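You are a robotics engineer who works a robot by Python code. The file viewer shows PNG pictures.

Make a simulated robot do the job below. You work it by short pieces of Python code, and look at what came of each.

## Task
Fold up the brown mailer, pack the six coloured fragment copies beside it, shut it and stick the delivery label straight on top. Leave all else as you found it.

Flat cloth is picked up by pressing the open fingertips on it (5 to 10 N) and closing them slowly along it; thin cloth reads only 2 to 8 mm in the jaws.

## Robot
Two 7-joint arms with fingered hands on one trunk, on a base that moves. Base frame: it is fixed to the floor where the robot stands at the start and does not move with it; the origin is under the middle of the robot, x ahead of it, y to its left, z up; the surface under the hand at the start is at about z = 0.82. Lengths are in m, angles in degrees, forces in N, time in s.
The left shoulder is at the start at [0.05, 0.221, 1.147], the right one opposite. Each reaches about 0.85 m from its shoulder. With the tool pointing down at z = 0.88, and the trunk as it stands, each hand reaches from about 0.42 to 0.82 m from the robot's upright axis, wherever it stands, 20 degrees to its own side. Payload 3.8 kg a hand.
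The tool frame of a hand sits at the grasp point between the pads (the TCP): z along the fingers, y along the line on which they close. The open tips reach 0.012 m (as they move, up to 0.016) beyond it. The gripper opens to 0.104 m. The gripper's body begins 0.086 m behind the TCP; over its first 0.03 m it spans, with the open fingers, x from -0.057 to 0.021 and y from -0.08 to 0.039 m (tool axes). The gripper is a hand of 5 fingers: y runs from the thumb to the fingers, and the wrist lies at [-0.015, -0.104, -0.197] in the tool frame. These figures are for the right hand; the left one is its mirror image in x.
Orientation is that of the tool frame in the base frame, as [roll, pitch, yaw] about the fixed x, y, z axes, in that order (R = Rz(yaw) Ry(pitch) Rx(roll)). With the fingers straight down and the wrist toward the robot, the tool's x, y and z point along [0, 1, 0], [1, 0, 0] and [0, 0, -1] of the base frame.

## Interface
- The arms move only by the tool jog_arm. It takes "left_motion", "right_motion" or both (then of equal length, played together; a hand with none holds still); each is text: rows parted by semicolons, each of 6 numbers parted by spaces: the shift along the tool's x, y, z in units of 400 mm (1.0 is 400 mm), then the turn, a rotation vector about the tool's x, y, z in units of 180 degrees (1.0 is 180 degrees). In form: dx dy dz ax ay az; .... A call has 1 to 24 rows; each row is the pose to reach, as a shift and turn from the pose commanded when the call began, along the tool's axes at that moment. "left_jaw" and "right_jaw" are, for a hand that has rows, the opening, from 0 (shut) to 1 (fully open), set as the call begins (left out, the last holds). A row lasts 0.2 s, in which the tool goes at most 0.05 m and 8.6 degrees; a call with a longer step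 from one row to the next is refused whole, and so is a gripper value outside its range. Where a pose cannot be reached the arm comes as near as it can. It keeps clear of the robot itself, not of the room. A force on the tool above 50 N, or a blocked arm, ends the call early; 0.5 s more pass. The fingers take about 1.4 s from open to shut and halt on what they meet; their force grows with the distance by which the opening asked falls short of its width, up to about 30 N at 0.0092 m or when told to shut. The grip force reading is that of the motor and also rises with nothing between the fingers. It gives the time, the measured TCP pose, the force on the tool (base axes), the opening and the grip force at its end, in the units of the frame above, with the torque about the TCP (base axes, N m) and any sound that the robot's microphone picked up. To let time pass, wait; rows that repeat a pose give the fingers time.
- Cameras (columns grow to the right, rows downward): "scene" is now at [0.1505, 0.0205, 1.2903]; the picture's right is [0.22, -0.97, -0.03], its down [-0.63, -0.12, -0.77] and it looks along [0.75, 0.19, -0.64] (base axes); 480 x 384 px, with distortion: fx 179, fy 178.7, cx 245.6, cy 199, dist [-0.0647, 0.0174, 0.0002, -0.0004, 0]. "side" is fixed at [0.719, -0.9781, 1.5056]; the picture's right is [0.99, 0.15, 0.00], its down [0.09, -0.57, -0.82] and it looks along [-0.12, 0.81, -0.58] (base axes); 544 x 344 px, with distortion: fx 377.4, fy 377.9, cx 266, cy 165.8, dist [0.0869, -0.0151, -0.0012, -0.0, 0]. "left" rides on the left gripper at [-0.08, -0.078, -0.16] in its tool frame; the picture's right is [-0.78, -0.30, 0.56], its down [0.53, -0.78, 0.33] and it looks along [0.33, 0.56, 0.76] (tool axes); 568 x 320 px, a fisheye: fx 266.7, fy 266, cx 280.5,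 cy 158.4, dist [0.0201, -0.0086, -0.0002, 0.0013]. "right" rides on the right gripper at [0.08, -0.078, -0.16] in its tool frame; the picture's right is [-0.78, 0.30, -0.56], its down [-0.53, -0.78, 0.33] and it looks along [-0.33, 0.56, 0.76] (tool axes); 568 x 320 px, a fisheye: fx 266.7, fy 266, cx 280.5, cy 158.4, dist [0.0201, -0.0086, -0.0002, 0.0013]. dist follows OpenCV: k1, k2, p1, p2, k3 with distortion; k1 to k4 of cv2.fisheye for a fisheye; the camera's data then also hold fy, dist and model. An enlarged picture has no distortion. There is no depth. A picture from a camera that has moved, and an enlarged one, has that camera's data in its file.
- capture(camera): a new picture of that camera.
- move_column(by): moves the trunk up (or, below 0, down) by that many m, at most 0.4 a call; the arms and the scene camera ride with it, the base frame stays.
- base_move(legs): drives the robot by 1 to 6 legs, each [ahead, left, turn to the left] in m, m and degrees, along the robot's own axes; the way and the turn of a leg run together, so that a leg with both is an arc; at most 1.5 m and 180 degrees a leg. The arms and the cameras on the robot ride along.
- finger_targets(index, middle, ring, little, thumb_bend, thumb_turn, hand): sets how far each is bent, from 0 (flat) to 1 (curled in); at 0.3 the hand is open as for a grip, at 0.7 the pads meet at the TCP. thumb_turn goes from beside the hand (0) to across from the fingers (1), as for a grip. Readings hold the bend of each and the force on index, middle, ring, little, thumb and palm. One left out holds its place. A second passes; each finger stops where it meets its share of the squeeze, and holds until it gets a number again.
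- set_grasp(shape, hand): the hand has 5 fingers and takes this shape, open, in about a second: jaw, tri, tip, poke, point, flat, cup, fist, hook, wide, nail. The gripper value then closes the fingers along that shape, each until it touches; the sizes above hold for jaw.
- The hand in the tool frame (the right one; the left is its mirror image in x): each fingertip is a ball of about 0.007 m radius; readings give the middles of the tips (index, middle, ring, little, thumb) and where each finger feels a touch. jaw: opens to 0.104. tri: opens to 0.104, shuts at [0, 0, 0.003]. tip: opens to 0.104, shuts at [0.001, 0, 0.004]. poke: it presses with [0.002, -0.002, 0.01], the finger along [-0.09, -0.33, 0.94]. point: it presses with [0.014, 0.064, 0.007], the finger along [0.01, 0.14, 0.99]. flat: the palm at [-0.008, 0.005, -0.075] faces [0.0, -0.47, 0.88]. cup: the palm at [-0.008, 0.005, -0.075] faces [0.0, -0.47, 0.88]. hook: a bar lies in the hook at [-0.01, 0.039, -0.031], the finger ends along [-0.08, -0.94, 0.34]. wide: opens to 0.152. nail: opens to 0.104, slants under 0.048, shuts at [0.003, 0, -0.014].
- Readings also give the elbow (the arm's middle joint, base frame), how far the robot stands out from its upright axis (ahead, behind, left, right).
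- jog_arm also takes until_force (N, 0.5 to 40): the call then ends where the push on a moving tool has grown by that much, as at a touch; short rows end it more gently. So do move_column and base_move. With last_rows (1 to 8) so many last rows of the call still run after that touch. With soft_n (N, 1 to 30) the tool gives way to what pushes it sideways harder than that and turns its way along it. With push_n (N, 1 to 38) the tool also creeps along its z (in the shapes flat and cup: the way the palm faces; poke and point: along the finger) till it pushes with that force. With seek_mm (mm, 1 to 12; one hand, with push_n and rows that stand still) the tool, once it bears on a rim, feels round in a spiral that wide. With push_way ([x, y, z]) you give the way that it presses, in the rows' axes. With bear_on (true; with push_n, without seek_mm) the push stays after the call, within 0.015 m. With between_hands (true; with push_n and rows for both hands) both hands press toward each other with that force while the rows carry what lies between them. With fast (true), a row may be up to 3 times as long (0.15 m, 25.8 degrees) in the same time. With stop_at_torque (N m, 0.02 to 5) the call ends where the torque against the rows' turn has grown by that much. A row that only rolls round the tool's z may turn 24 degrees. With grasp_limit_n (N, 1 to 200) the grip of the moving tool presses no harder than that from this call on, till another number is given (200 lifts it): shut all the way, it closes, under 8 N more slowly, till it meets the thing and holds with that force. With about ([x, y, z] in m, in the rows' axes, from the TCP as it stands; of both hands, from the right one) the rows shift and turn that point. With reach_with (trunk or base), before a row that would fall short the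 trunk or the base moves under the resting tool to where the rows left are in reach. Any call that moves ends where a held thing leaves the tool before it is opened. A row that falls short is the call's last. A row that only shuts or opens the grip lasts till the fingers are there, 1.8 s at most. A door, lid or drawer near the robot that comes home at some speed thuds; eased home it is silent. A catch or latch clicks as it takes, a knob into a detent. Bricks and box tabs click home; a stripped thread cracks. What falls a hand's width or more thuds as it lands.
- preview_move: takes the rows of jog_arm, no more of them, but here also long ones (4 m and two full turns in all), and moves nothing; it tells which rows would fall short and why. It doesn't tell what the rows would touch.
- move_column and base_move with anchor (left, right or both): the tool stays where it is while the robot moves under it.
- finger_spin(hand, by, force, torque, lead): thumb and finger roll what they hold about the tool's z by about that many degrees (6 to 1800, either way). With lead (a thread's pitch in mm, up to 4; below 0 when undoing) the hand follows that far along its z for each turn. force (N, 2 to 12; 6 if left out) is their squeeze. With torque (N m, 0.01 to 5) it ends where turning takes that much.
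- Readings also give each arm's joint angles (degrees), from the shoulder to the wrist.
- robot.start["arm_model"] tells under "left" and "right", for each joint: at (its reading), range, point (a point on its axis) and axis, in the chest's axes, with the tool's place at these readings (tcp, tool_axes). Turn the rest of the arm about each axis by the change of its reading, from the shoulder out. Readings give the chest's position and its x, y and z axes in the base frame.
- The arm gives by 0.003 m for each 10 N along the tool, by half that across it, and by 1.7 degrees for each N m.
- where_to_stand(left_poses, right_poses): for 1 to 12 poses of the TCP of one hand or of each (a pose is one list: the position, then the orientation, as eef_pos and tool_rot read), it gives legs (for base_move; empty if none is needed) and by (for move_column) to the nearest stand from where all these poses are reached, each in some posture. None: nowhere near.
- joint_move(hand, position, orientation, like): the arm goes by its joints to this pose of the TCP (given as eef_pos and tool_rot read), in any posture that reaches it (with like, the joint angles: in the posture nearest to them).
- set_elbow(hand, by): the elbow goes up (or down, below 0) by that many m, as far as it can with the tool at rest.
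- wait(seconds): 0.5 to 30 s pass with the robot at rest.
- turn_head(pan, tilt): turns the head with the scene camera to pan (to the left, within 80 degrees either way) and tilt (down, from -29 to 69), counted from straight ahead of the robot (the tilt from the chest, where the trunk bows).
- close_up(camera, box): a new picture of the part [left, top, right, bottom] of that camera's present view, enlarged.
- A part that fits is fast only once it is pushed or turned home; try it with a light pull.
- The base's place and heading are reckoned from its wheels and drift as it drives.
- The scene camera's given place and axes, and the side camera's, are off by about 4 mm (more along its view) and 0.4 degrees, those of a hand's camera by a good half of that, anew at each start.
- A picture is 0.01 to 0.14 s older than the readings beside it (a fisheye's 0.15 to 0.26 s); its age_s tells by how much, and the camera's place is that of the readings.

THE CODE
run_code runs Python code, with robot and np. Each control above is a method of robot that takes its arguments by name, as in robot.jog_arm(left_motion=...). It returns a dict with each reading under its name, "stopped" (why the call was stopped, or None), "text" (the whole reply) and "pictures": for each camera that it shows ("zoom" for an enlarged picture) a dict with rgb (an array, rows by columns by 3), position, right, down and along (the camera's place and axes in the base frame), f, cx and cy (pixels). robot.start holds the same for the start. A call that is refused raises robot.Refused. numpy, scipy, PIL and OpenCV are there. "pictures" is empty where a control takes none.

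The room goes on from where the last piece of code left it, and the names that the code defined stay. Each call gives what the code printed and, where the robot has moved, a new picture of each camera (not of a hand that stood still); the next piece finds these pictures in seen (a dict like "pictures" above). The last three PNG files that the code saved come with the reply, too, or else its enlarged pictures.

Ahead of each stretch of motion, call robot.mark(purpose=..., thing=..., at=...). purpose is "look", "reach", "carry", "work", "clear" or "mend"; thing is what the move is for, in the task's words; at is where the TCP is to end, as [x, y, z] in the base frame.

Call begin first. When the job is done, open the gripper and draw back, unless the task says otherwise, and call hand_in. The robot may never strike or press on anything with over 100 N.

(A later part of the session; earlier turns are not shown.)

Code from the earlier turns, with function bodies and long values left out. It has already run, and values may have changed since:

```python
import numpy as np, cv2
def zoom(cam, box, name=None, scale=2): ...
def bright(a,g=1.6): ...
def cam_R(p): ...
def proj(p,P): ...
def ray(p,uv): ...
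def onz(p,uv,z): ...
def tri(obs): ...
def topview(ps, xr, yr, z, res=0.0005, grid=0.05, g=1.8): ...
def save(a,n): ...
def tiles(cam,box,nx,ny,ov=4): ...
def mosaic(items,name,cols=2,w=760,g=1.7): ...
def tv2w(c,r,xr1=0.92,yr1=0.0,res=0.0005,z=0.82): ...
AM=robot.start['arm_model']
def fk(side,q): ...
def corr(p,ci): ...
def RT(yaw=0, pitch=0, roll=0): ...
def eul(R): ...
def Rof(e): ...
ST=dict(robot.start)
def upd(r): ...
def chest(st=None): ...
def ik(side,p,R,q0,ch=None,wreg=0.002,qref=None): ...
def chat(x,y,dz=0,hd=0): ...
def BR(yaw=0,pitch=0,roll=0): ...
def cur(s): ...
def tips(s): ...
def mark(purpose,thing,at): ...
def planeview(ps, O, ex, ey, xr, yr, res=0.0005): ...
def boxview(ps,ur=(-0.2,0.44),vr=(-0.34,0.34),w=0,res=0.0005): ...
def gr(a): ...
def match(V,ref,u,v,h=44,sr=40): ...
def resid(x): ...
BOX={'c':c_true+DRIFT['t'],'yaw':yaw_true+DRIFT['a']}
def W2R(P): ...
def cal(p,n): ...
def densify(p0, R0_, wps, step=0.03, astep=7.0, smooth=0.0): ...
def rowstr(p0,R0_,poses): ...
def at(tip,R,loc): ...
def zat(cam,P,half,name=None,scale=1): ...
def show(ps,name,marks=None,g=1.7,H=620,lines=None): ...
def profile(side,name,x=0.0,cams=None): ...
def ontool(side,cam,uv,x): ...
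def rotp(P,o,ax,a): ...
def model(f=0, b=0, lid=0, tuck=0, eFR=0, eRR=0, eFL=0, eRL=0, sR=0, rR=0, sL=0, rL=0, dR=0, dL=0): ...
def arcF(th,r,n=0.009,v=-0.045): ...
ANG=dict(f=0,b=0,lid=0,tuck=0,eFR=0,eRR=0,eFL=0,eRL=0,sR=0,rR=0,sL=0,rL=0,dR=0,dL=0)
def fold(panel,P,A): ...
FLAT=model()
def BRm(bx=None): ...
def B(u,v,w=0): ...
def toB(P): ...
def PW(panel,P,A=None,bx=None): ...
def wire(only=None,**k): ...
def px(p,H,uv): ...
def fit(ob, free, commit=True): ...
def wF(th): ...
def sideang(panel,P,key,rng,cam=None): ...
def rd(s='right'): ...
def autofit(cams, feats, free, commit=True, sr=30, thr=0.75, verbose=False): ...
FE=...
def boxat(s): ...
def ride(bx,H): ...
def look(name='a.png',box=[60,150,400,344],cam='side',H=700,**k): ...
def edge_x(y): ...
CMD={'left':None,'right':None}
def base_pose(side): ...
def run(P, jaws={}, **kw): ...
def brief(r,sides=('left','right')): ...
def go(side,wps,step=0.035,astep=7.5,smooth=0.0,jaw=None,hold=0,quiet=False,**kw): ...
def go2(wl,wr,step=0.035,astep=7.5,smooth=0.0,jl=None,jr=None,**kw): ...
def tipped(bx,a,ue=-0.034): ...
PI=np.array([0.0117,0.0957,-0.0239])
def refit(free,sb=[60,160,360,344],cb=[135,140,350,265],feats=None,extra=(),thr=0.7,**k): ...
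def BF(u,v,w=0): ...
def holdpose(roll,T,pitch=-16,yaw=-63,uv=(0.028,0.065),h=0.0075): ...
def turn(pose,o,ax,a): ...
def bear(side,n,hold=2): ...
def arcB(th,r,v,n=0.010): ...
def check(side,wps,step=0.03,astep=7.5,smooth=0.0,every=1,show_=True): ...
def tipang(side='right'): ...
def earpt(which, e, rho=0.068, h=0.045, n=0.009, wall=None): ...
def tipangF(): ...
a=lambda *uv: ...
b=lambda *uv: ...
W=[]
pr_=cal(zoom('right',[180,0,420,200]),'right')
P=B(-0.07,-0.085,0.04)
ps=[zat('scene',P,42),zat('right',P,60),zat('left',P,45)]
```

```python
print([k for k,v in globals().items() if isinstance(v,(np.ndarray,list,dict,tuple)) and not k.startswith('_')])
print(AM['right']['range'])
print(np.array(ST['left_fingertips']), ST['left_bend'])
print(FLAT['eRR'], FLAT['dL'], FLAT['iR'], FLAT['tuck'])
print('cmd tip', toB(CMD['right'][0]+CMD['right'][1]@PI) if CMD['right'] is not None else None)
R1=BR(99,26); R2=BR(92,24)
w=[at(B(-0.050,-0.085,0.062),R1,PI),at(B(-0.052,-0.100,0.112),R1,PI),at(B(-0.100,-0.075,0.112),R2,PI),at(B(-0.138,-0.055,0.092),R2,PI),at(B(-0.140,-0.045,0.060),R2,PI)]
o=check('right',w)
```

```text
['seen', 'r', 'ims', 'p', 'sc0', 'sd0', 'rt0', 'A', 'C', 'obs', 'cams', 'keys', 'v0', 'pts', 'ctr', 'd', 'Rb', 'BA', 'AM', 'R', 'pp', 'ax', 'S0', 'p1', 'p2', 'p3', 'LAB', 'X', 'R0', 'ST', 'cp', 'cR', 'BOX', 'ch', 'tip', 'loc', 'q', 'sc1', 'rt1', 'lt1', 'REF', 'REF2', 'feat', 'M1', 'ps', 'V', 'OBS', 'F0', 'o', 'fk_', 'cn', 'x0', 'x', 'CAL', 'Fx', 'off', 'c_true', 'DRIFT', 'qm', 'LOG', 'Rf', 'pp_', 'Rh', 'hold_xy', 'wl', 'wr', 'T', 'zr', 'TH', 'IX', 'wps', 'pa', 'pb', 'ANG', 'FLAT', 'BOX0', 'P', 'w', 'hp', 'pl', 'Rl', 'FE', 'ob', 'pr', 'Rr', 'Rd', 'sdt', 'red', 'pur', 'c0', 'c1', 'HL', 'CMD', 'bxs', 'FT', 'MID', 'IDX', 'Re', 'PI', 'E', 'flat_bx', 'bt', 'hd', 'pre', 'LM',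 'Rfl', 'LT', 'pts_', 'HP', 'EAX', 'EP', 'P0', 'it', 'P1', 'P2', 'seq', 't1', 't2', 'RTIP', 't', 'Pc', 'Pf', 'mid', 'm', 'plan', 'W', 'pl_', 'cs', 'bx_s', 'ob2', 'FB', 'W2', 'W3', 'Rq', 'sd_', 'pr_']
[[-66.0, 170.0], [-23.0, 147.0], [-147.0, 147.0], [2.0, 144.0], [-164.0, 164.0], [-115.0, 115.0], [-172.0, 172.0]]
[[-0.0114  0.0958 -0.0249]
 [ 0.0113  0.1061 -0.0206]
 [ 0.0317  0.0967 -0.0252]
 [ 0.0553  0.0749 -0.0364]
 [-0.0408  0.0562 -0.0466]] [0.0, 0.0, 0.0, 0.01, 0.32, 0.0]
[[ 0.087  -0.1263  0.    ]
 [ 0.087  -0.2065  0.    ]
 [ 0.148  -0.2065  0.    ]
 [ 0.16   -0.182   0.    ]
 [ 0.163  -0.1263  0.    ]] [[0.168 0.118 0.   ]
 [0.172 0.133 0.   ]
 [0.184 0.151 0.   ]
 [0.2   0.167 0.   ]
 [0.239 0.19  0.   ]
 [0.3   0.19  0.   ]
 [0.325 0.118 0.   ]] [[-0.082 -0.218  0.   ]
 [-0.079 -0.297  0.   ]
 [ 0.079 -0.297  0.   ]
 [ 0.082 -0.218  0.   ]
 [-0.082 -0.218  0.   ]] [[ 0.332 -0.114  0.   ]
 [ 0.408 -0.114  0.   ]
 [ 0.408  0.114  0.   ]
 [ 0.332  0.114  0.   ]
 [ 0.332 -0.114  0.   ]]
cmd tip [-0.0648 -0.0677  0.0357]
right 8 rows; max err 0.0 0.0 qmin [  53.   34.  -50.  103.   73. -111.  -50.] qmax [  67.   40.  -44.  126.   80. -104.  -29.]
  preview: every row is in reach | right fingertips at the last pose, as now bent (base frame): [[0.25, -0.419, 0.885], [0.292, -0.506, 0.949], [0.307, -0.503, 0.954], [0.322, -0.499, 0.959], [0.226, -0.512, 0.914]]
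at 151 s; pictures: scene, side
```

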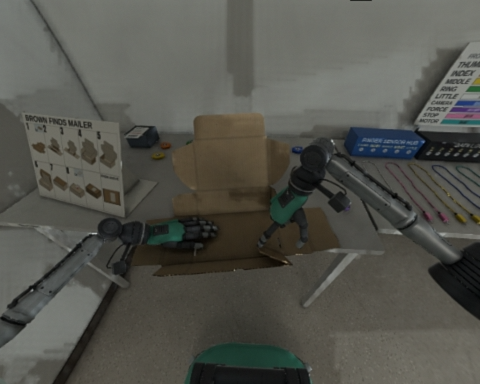

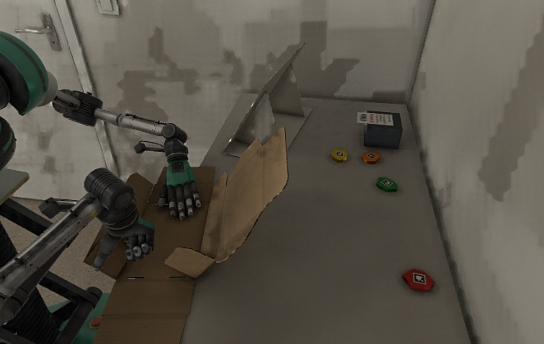

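```python
mark('clear','brown mailer: right front ear',w[2][0])
r=go('right',w[:3],step=0.022)
ANG['f']=68; ANG['eFR']=80
refit(['x','y','yaw'],feats=[f for f in FE if f[0] in('base','oR','iR','oL','iL')])
p1=cal(zoom('side',[60,160,300,344]),'side'); p2=cal(zoom('scene',[150,170,350,290]),'scene')
show([p1,p2],'a.png',H=600,lines=wire(only=['front','eFR','eRR','back','eFL']),g=2.0)
```

```text
t 152.7 stopped None
  right [0.3271, -0.5411, 0.9505] [-155.7, 0.0, -169.6] F [-0.5, 0.5, -0.3] w 0.0846 g 0.1 ff [0.1, 0.1, 0.0, 0.0, 0.0, 0.0] q [70, 44, -55, 118, 86, -101, -33]
  > left_still pressing with: 24
  > left_touch: [[-0.0118, 0.0934, -0.0193], [0.0111, 0.1049, -0.0165], [0.0329, 0.0957, -0.02], -, -]
   err mm [-0.9  0.  -0.8] rows 7
6 features
fit {'c': array([ 0.3841, -0.3595,  0.8222]), 'yaw': 7.9, 'pitch': 0.0, 'roll': 0.0} {} res [2.5 2.5 0.8 1.3 9.7 2.6]
at 153 s; pictures: scene, right, side, a.png
```

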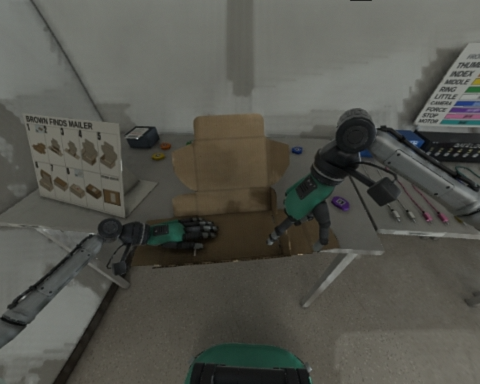

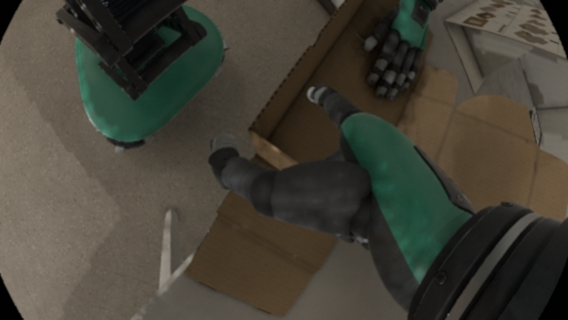

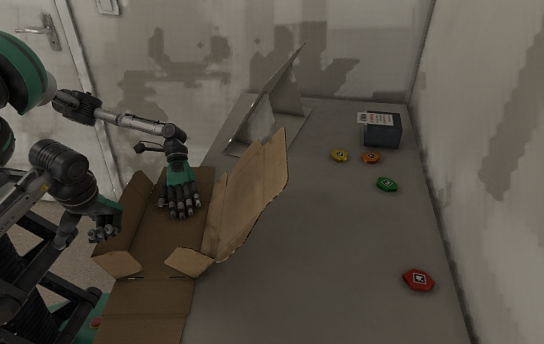

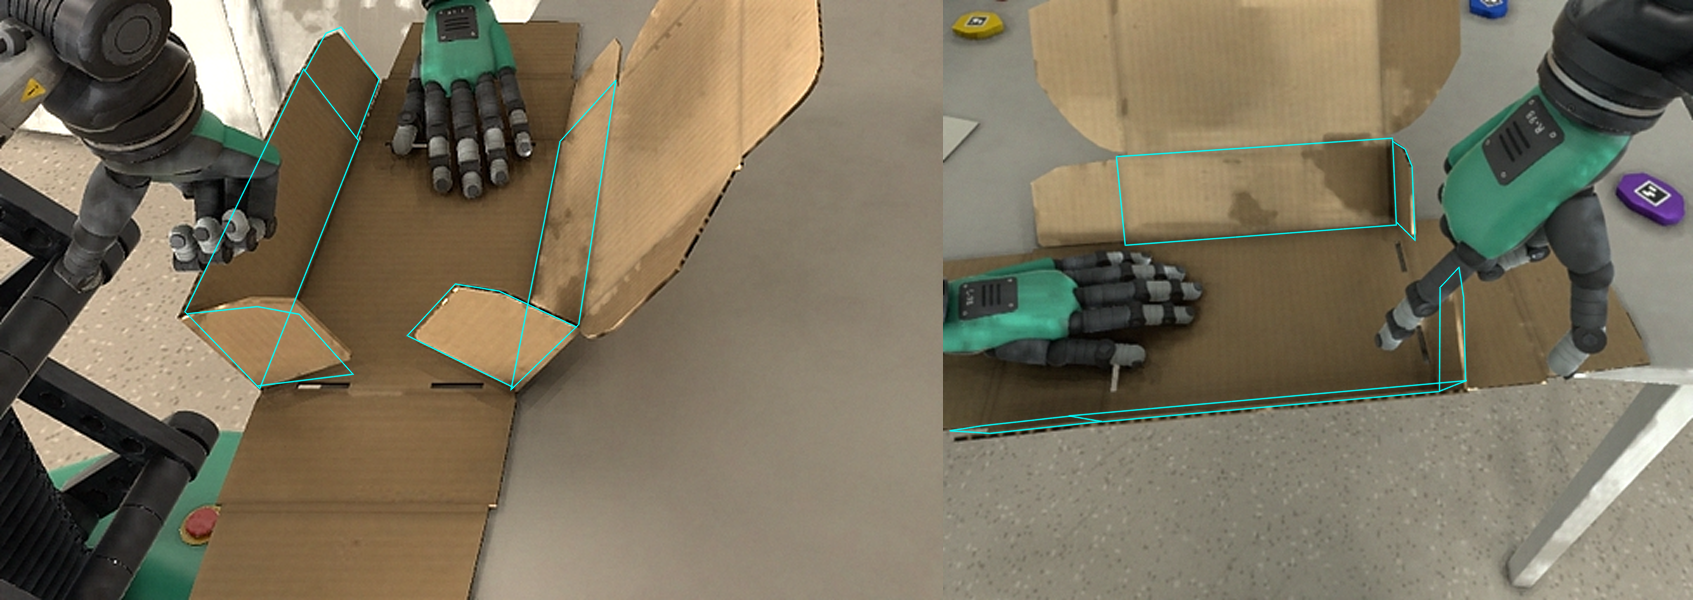

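```python
ANG['f']=66; ANG['eFR']=88
R2=BR(92,22)
w=[at(B(-0.134,-0.062,0.098),R2,PI),at(B(-0.136,-0.058,0.062),R2,PI),at(B(-0.110,-0.058,0.060),R2,PI),at(B(-0.087,-0.058,0.060),R2,PI)]
mark('work','brown mailer: front wall',w[-1][0])
r=go('right',w,step=0.016,hold=1)
p1=cal(zoom('side',[60,160,300,344]),'side')
R3=BR(90,8)
w=[at(B(-0.104,-0.060,0.072),R2,PI),at(B(-0.100,-0.070,0.125),BR(91,15),PI),at(B(-0.050,-0.085,0.160),R3,PI)]
mark('reach','brown mailer: right ears',w[-1][0])
r=go('right',w,step=0.03)
r=upd(robot.set_grasp(shape='flat',hand='right')); brief(r,('right',)); print(ST['right_fingertips'])
p2=cal(zoom('side',[60,160,300,344]),'side')
show([p1,p2],'a.png',H=600,lines=wire(only=['front','eFR','eRR','back','eFL'],f=80),g=2.0)
```

```text
t 155.2 stopped None
  right [0.3356, -0.5224, 0.8963] [-158.2, 0.0, -170.0] F [-2.0, 0.5, 0.5] w 0.0858 g 1.4 ff [2.2, 0.1, 0.1, 0.0, 0.0, 0.0] q [64, 43, -58, 115, 80, -94, -36]
  > left_still pressing with: 24
  > left_touch: [[-0.0121, 0.0937, -0.0183], [0.0119, 0.1056, -0.0162], [0.0329, 0.096, -0.0185], -, -]
  > right_touch: [[0.0038, 0.0825, -0.037], -, -, -, -]
   err mm [1.4 0.8 0.4] rows 10
t 156.5 stopped None
  right [0.3725, -0.5472, 0.9728] [-172.1, 0.2, -172.3] F [0.5, 0.4, -0.9] w 0.0842 g 0.1 ff [0.1, 0.1, 0.1, 0.0, 0.0, 0.0] q [67, 47, -47, 107, 96, -93, -43]
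  > left_still pressing with: 24
  > left_touch: [[-0.0119, 0.0942, -0.019], [0.0108, 0.1043, -0.0162], [0.0325, 0.0961, -0.0193], -, -]
   err mm [ 1.2 -1.   0.9] rows 4
t 157.4 stopped None
  right [0.3723, -0.5474, 0.9723] [-172.0, 0.1, -172.4] F [0.5, 0.7, 0.0] w 0.0 g 0.1 ff [0.0, 0.0, 0.0, 0.0, 0.1, 0.1] q [67, 47, -47, 107, 96, -93, -43]
  > left_still pressing with: 24
  > left_touch: [[-0.0108, 0.0939, -0.0197], [0.0114, 0.1051, -0.0162], [0.0334, 0.0961, -0.02], -, -]
[[0.0114, 0.0931, -0.02], [-0.0111, 0.106, -0.0193], [-0.0329, 0.098, -0.0245], [-0.0547, 0.0735, -0.034], [0.0413, 0.0558, -0.0469]]
at 157 s; pictures: scene, right, side, a.png
```

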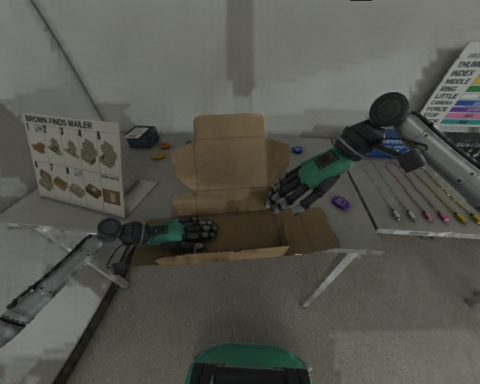

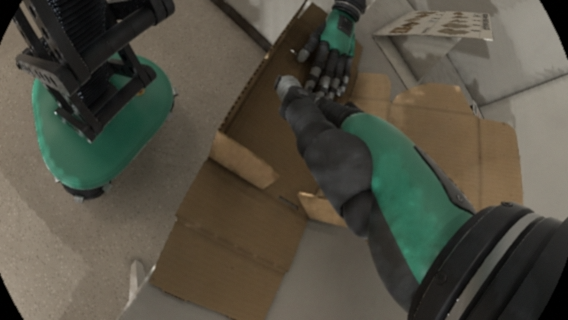

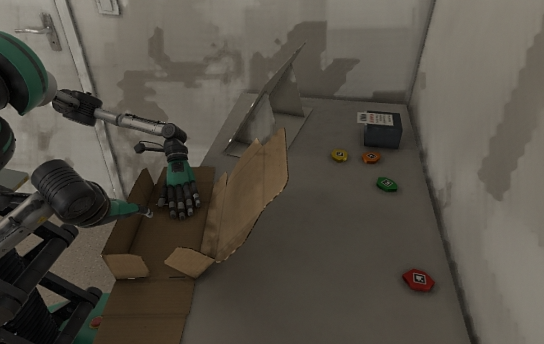

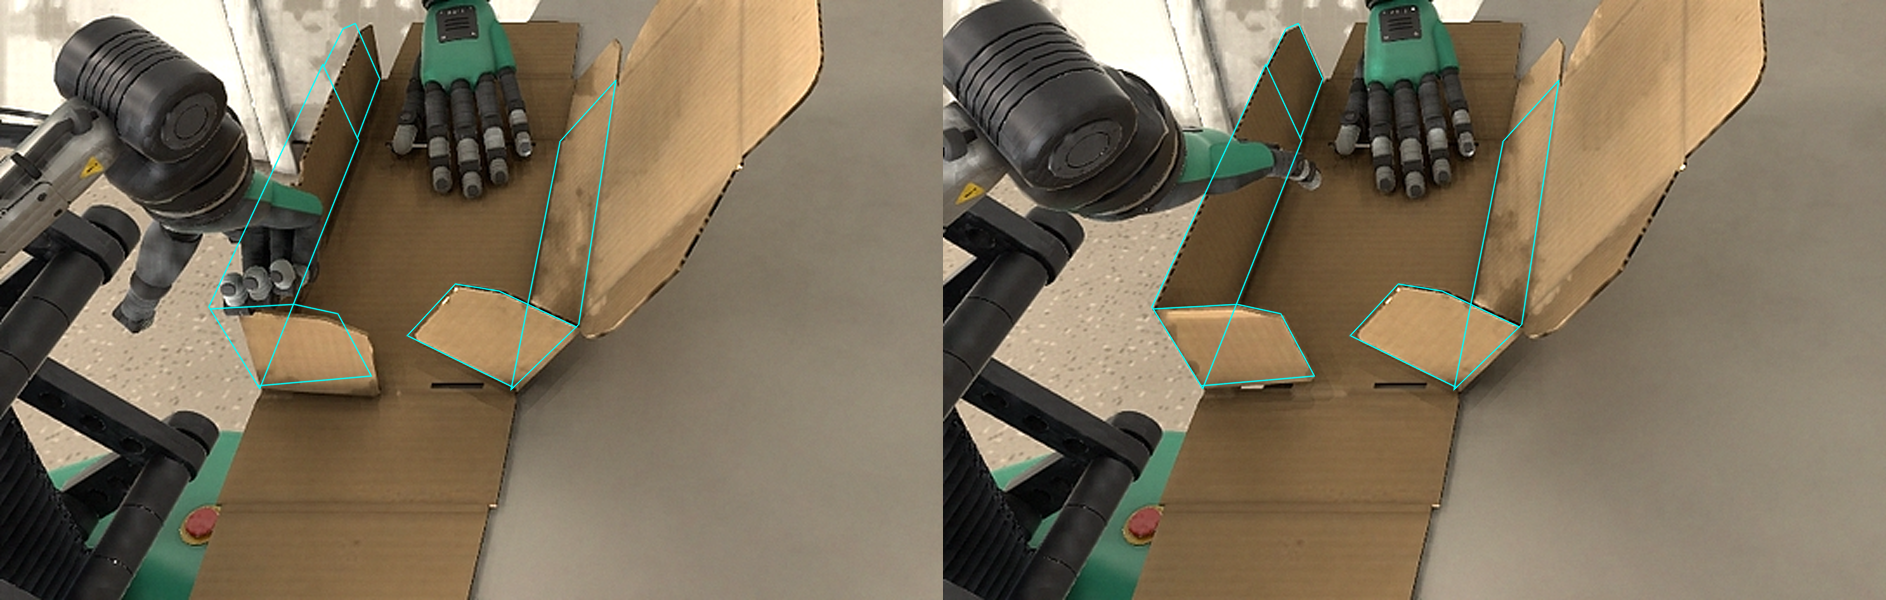

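```python
ANG['f']=81; ANG['eFR']=87; ANG['eRR']=89
def sn(x,s,n): return np.array([x,0.883*s-0.469*n,0.469*s+0.883*n])
LC=sn(-0.0215,0.04,-0.0595)
FX=[(0.0105,0.008),(-0.0105,0.008),(-0.031,0.008),(-0.0535,0.007)]
def earline(th,su=1):
    t=np.radians(th); P=np.array([[0,0.079],[0.056,0.076],[0.080,0.064],[0.080,0.003]])
    P=np.concatenate([np.linspace(P[i],P[i+1],30) for i in range(3)])
    return np.c_[su*(0.084+P[:,1]*np.cos(t)-P[:,0]*np.sin(t)),P[:,1]*np.sin(t)+P[:,0]*np.cos(t)]
def touchz(u,roll,E):
    best=0;who=None
    for i,(x,rr) in enumerate(FX):
        d=x+0.0215; cu=u-d*np.cos(np.radians(roll)); dz=d*np.sin(np.radians(roll))+0.008
        m=abs(E[:,0]-cu)<rr
        if m.any():
            z=(E[m,1]+np.sqrt(rr**2-(E[m,0]-cu)**2)).max()-dz
            if z>best: best=z;who=i
    return best,who
for th,u,ro in [(52,0.066,8),(52,0.060,8),(58,0.050,8),(65,0.039,8),(72,0.027,8),(80,0.012,8),(86,0.002,8),(90,-0.004,8),(91,-0.002,4),(92,0.001,-1)]:
    print(th,u,np.round(touchz(u,ro,earline(th))[0],4),touchz(u,ro,earline(th))[1],' front81',np.round(touchz(u,ro,earline(81,-1))[0],4),' front91',np.round(touchz(u,ro,earline(91,-1))[0],4))
RH=lambda ro:BR(90,-20,ro)
w=[at(B(0.03,-0.122,0.135),BR(90,-12,6),LC),at(B(0.064,-0.127,0.108),RH(8),LC),at(B(0.060,-0.127,0.096),RH(8),LC),at(B(-0.004,-0.127,0.079),RH(8),LC),at(B(0.001,-0.127,0.074),RH(-1),LC)]
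o=check('right',w); print(np.round(o[-1][3],3))
ps=[zat('side',B(0.05,-0.126,0.06),45),zat('right',B(0.05,-0.126,0.06),50)]
show(ps,'a.png',H=560,lines=wire(only=['front','eFR','eRR','back','dR']),g=2.0)
```

```text
52 0.066 0.0981 2  front81 0  front91 0
52 0.06 0.0993 2  front81 0  front91 0
58 0.05 0.0971 2  front81 0  front91 0
65 0.039 0.0943 3  front81 0  front91 0
72 0.027 0.092 3  front81 0.0489  front91 0.0601
80 0.012 0.0878 3  front81 0.0731  front91 0.0679
86 0.002 0.0832 3  front81 0.0763  front91 0.0708
90 -0.004 0.0794 3  front81 0.0782  front91 0.0712
91 -0.002 0.0765 3  front81 0.0799  front91 0.0733
92 0.001 0.0731 3  front81 0.0817  front91 0.0758
right 9 rows; max err 0.0 0.0 qmin [ 42.  36. -46.  73.  99. -90. -76.] qmax [ 64.  47. -39. 102. 111. -75. -48.]
  preview: every row is in reach | right fingertips at the last pose, as now bent (base frame): [[0.366, -0.456, 0.893], [0.386, -0.441, 0.898], [0.409, -0.446, 0.899], [0.434, -0.469, 0.901], [0.342, -0.504, 0.906]]
[[-0.017 -0.563  1.149]
 [-0.016 -0.632  1.149]
 [ 0.017 -0.695  1.099]
 [ 0.122 -0.83   0.983]
 [ 0.227 -0.802  0.975]
 [ 0.424 -0.698  0.992]
 [ 0.418 -0.652  0.962]]
at 157 s; pictures: scene, side, a.png
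```

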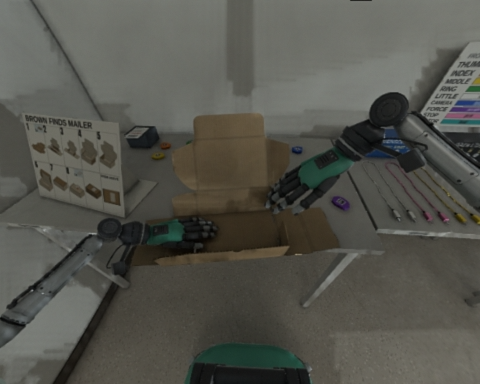

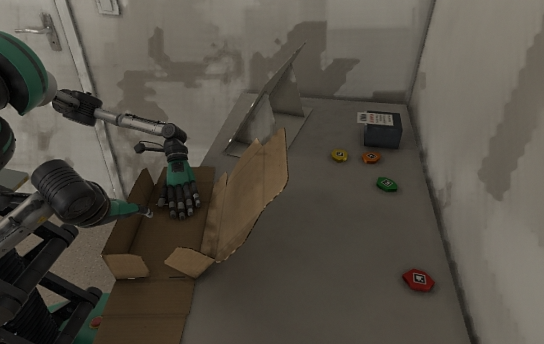

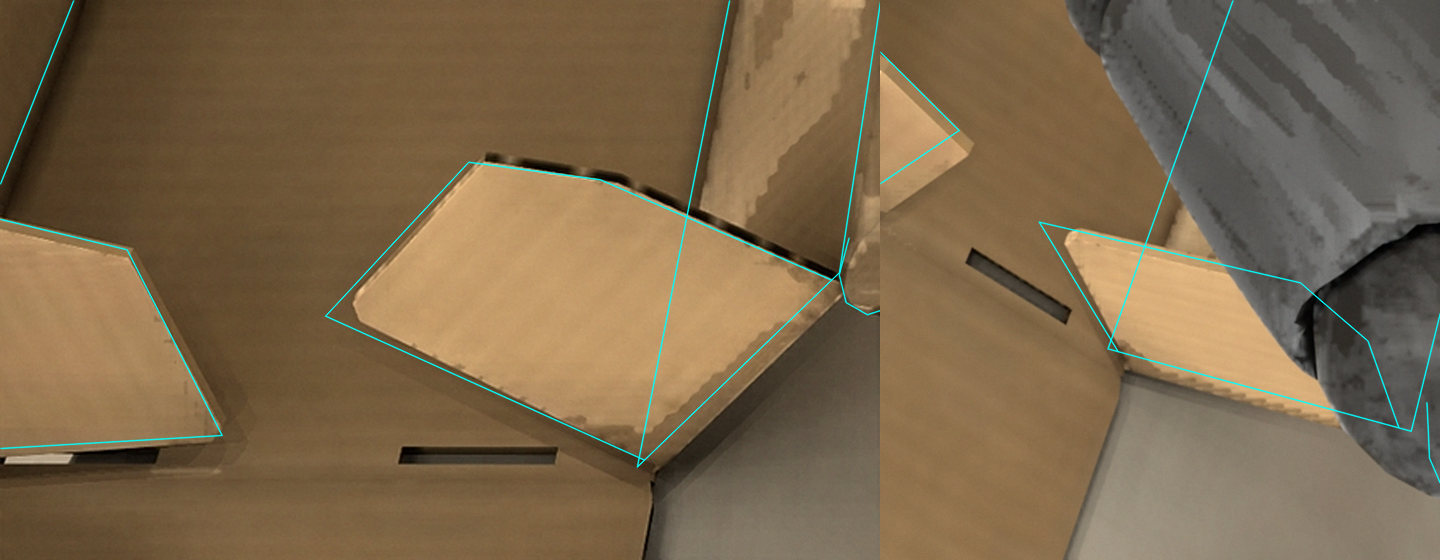

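```python
BOX['c']=np.array([0.3870,-0.3593,0.8222]); BOX['yaw']=8.2
w=[at(B(0.035,-0.122,0.132),BR(90,-12,6),LC),at(B(0.066,-0.127,0.108),RH(8),LC),at(B(0.064,-0.127,0.0975),RH(8),LC),at(B(0.050,-0.127,0.0945),RH(8),LC),at(B(0.039,-0.127,0.0922),RH(8),LC),at(B(0.027,-0.127,0.090),RH(8),LC)]
mark('work','brown mailer: rear wall, by its right ear',w[-1][0])
r=go('right',w,step=0.016)
ps=[cal(zoom('side',[90,150,310,344]),'side'),cal(zoom('scene',[180,150,350,290]),'scene'),zat('left',B(0.03,-0.126,0.07),45)]
show(ps,'a.png',H=520,lines=wire(only=['front','eFR','eRR','back'],b=72),g=2.0)
```

```text
t 160.1 stopped None
  right [0.4091, -0.53, 0.8625] [160.1, -7.7, -172.0] F [0.3, -0.3, 0.5] w 0.0 g 0.1 ff [0.0, 0.0, 0.0, 0.4, 0.1, 0.1] q [51, 40, -43, 82, 111, -83, -69]
  > left_still pressing with: 24
  > left_touch: [[-0.0116, 0.0936, -0.019], [0.011, 0.1052, -0.0161], [0.0329, 0.0958, -0.0201], -, -]
   err mm [-1.1  2.6  0.2] rows 11
at 160 s; pictures: scene, right, side, a.png
```

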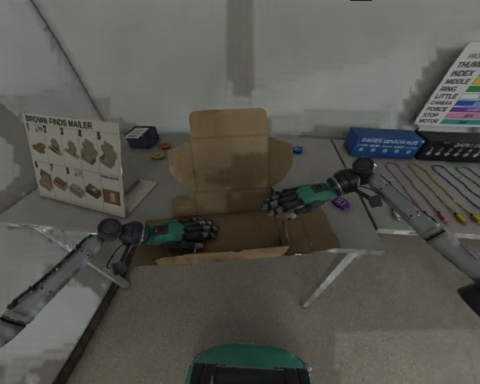

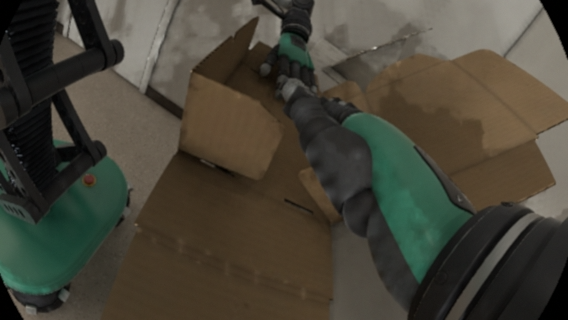

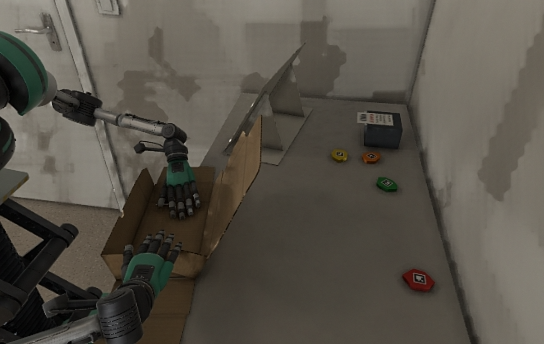

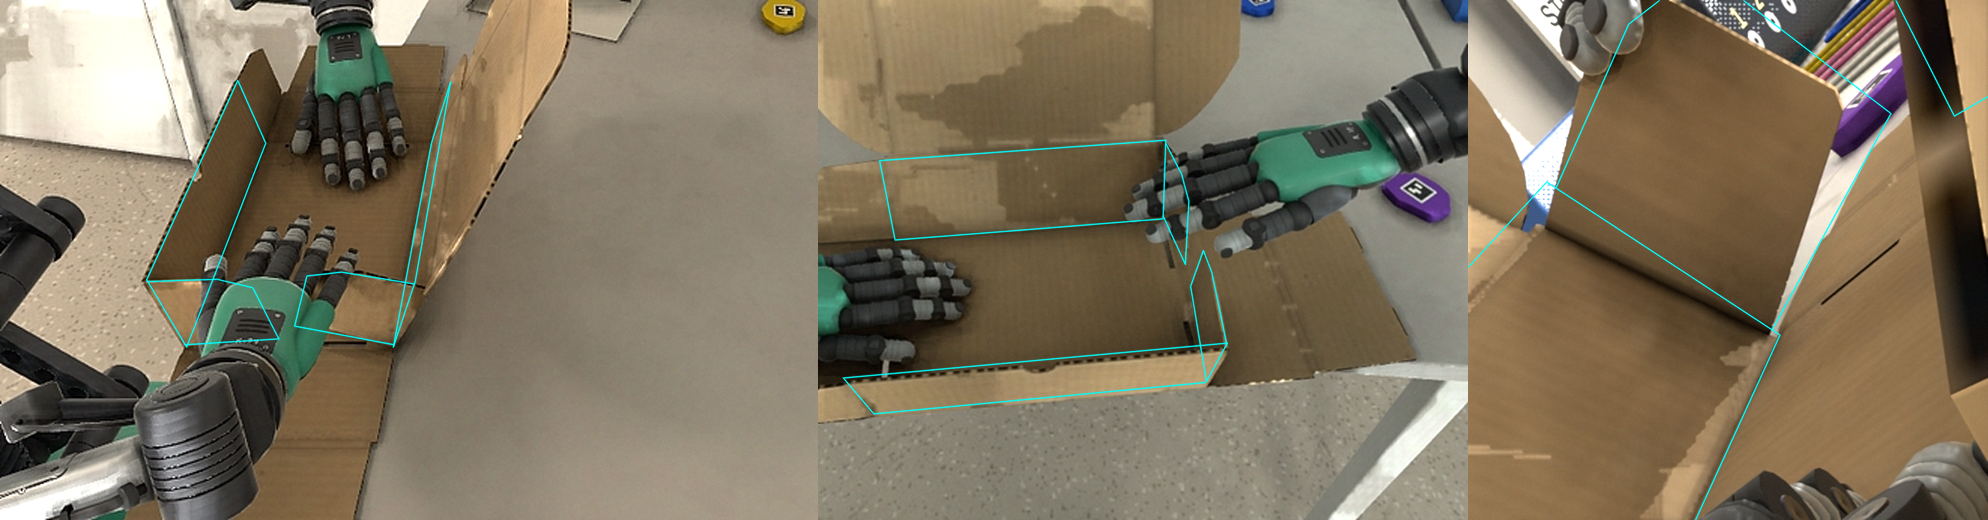

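```python
w=[at(B(0.012,-0.128,0.0858),RH(8),LC),at(B(0.002,-0.128,0.0815),RH(8),LC),at(B(-0.004,-0.128,0.078),RH(8),LC),at(B(-0.002,-0.128,0.0758),RH(4),LC),at(B(0.002,-0.128,0.0735),RH(0),LC)]
mark('work','brown mailer: long walls, by their right ears',w[-1][0])
r=go('right',w,step=0.012,astep=4)
ps=[cal(zoom('side',[90,150,310,344]),'side'),zat('right',B(0.0,-0.126,0.04),70),zat('left',B(0.0,-0.126,0.05),45)]
show(ps,'a.png',H=520,lines=wire(only=['front','eFR','eRR','back'],b=90,f=90),g=2.0)
```

```text
t 161.6 stopped None
  right [0.3941, -0.5374, 0.8424] [159.6, -0.4, -171.5] F [-0.5, -0.3, 2.2] w 0.0 g 0.1 ff [1.3, 0.0, 0.1, 1.6, 0.1, 0.0] q [44, 45, -40, 89, 110, -77, -76]
  > left_still pressing with: 24
  > left_touch: [[-0.0112, 0.0935, -0.0189], [0.0108, 0.105, -0.0172], [0.0334, 0.0956, -0.0186], -, -]
  > right_touch: [[0.0137, 0.0667, -0.0365], -, -, [-0.0543, 0.0627, -0.0432], -]
   err mm [ 1.3 -1.3  0.1] rows 5
at 162 s; pictures: scene, right, left, side, a.png
```

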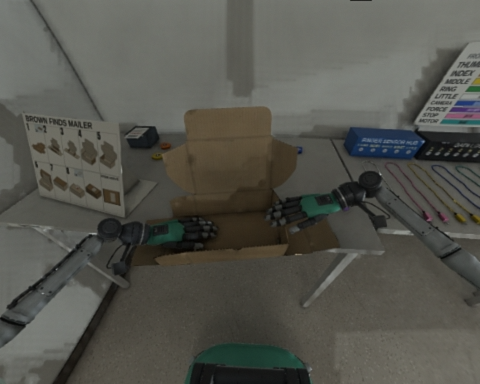

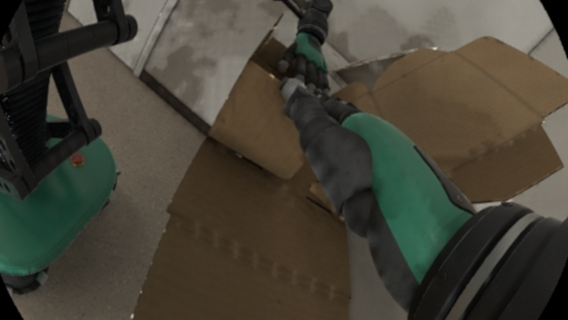

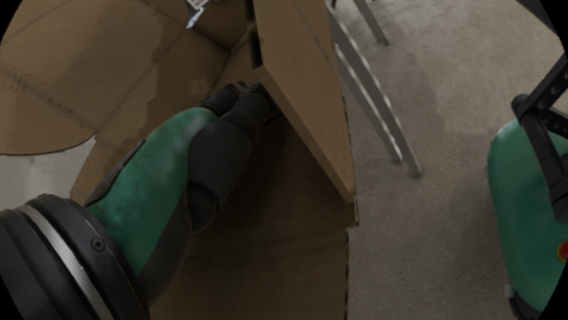

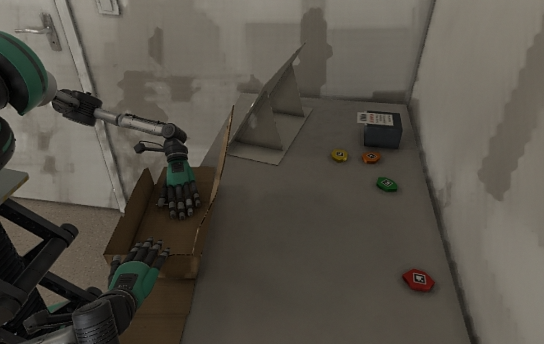

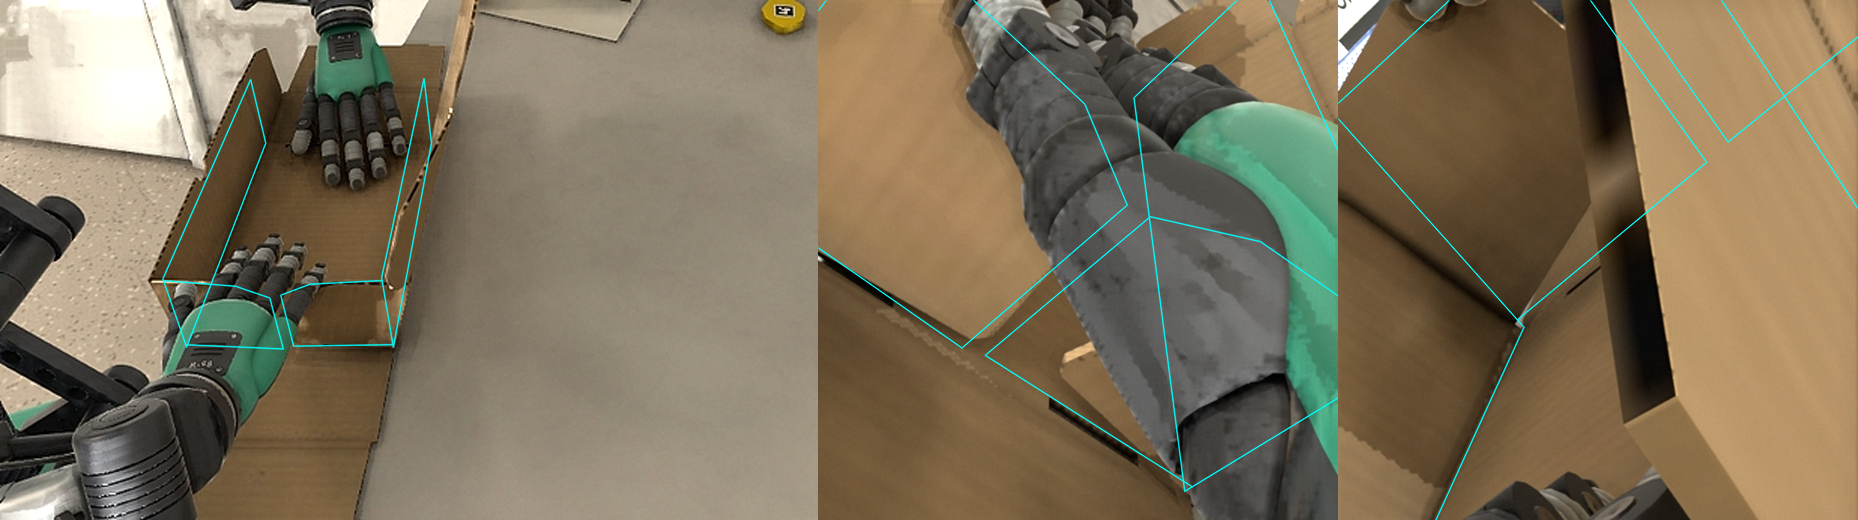

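```python
w=[at(B(0.001,-0.128,0.0695),RH(2),LC),at(B(0.001,-0.128,0.066),RH(3),LC)]
r=go('right',w,step=0.004,astep=4)
r=bear('right',20,hold=3)
print(toB(cur('right')[0]+cur('right')[1]@LC), ST['right_wrist_torque'])
ps=[cal(zoom('side',[90,150,310,344]),'side'),zat('right',B(0.0,-0.126,0.04),70),cal(zoom('scene',[140,150,350,290]),'scene')]
show(ps,'a.png',H=520,lines=wire(only=['front','eFR','eRR','back','eFL','eRL'],b=90,f=90),g=2.0)
```

```text
t 162.5 stopped None
  right [0.3907, -0.5381, 0.8393] [159.3, -2.4, -171.3] F [-2.4, -0.4, 6.4] w 0.0 g 0.0 ff [0.7, 0.0, 0.0, 5.5, 0.1, 0.0] q [44, 44, -40, 88, 110, -79, -75]
  > left_still pressing with: 24
  > left_touch: [[-0.0108, 0.0948, -0.019], [0.0107, 0.1046, -0.0162], [0.0324, 0.0956, -0.0197], -, -]
  > right_touch: [[0.013, 0.0683, -0.0418], -, -, [-0.0541, 0.0622, -0.0468], -]
   err mm [ 1.6 -1.4  3.3] rows 2
t 163.8 stopped None
  right [0.3924, -0.5395, 0.8316] [158.6, -2.5, -171.9] F [0.5, -2.2, 14.1] w 0.0 g 0.0 ff [7.7, 0.0, 0.0, 7.2, 0.0, 0.0] q [43, 44, -40, 87, 110, -78, -77]
  > left_mean force: [2.87, -1.31, 23.98]
  > left_still pressing with: 24
  > left_touch: [[-0.0125, 0.0936, -0.018], [0.0104, 0.1043, -0.016], [0.0338, 0.0962, -0.019], -, -]
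  > right_mean force: [-0.75, -2.04, 10.34]
  > right_still pressing with: 20
  > right_touch: [[0.0125, 0.069, -0.0472], -, -, [-0.0553, 0.049, -0.0562], -]
   err mm [ 3.3 -2.8 -4.4] rows 4
[ 0.0036 -0.1326  0.0629] [0.7, -0.19, -0.21]
at 164 s; pictures: scene, right, left, side, a.png
```

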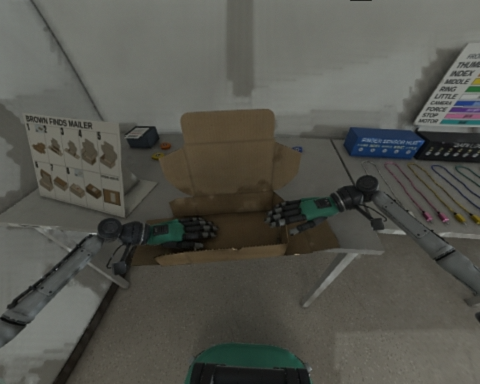

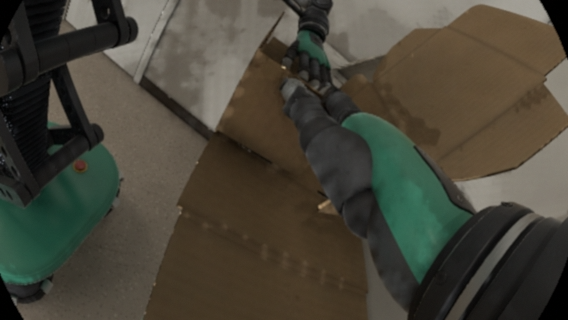

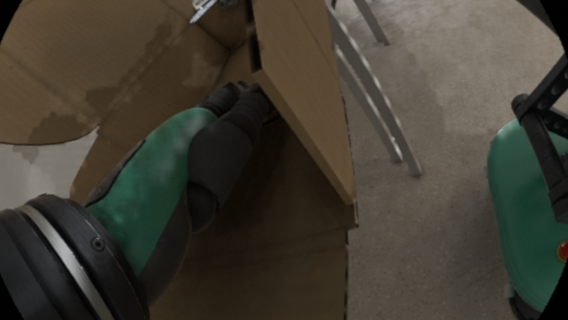

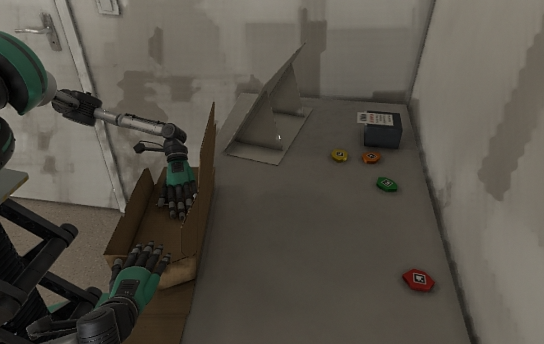

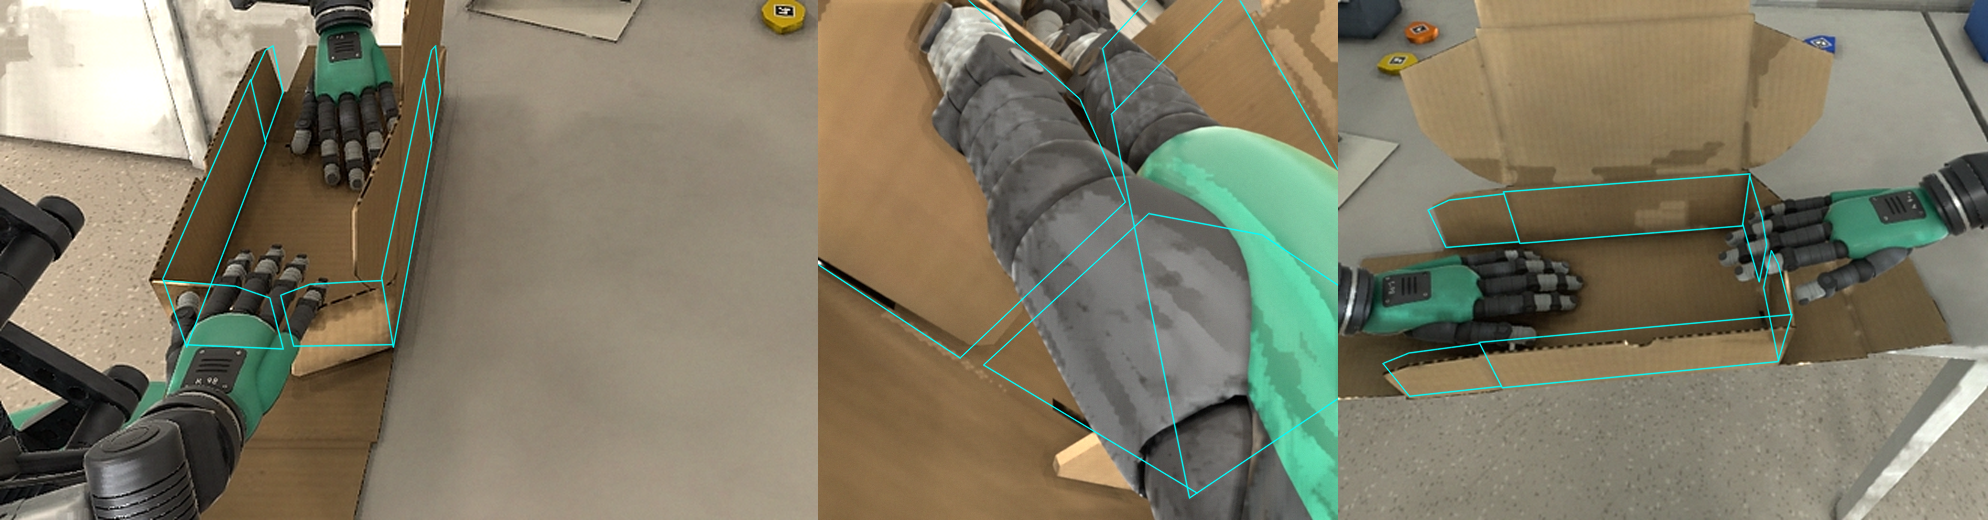

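```python
ANG.update(b=90,f=84,eRR=68,eFR=87)
ps=[zat('side',B(0.03,-0.135,0.05),42),zat('scene',B(0.0,-0.135,0.05),36),zat('right',B(0.0,-0.14,0.01),55)]
show(ps,'a.png',H=520,lines=wire(only=['front','eFR','eRR','back','oR']),g=2.2)
show(ps,'b.png',H=520,g=2.2)
print(ST['right_fingertips'],ST['right_bend'])
```

```text
[[0.0098, 0.0995, -0.0288], [-0.0106, 0.1058, -0.0193], [-0.0329, 0.098, -0.0245], [-0.0552, 0.0749, -0.0359], [0.0402, 0.0559, -0.0474]] [0.0, 0.0, 0.0, 0.01, 0.7, 0.0]
at 164 s; pictures: a.png, b.png
```

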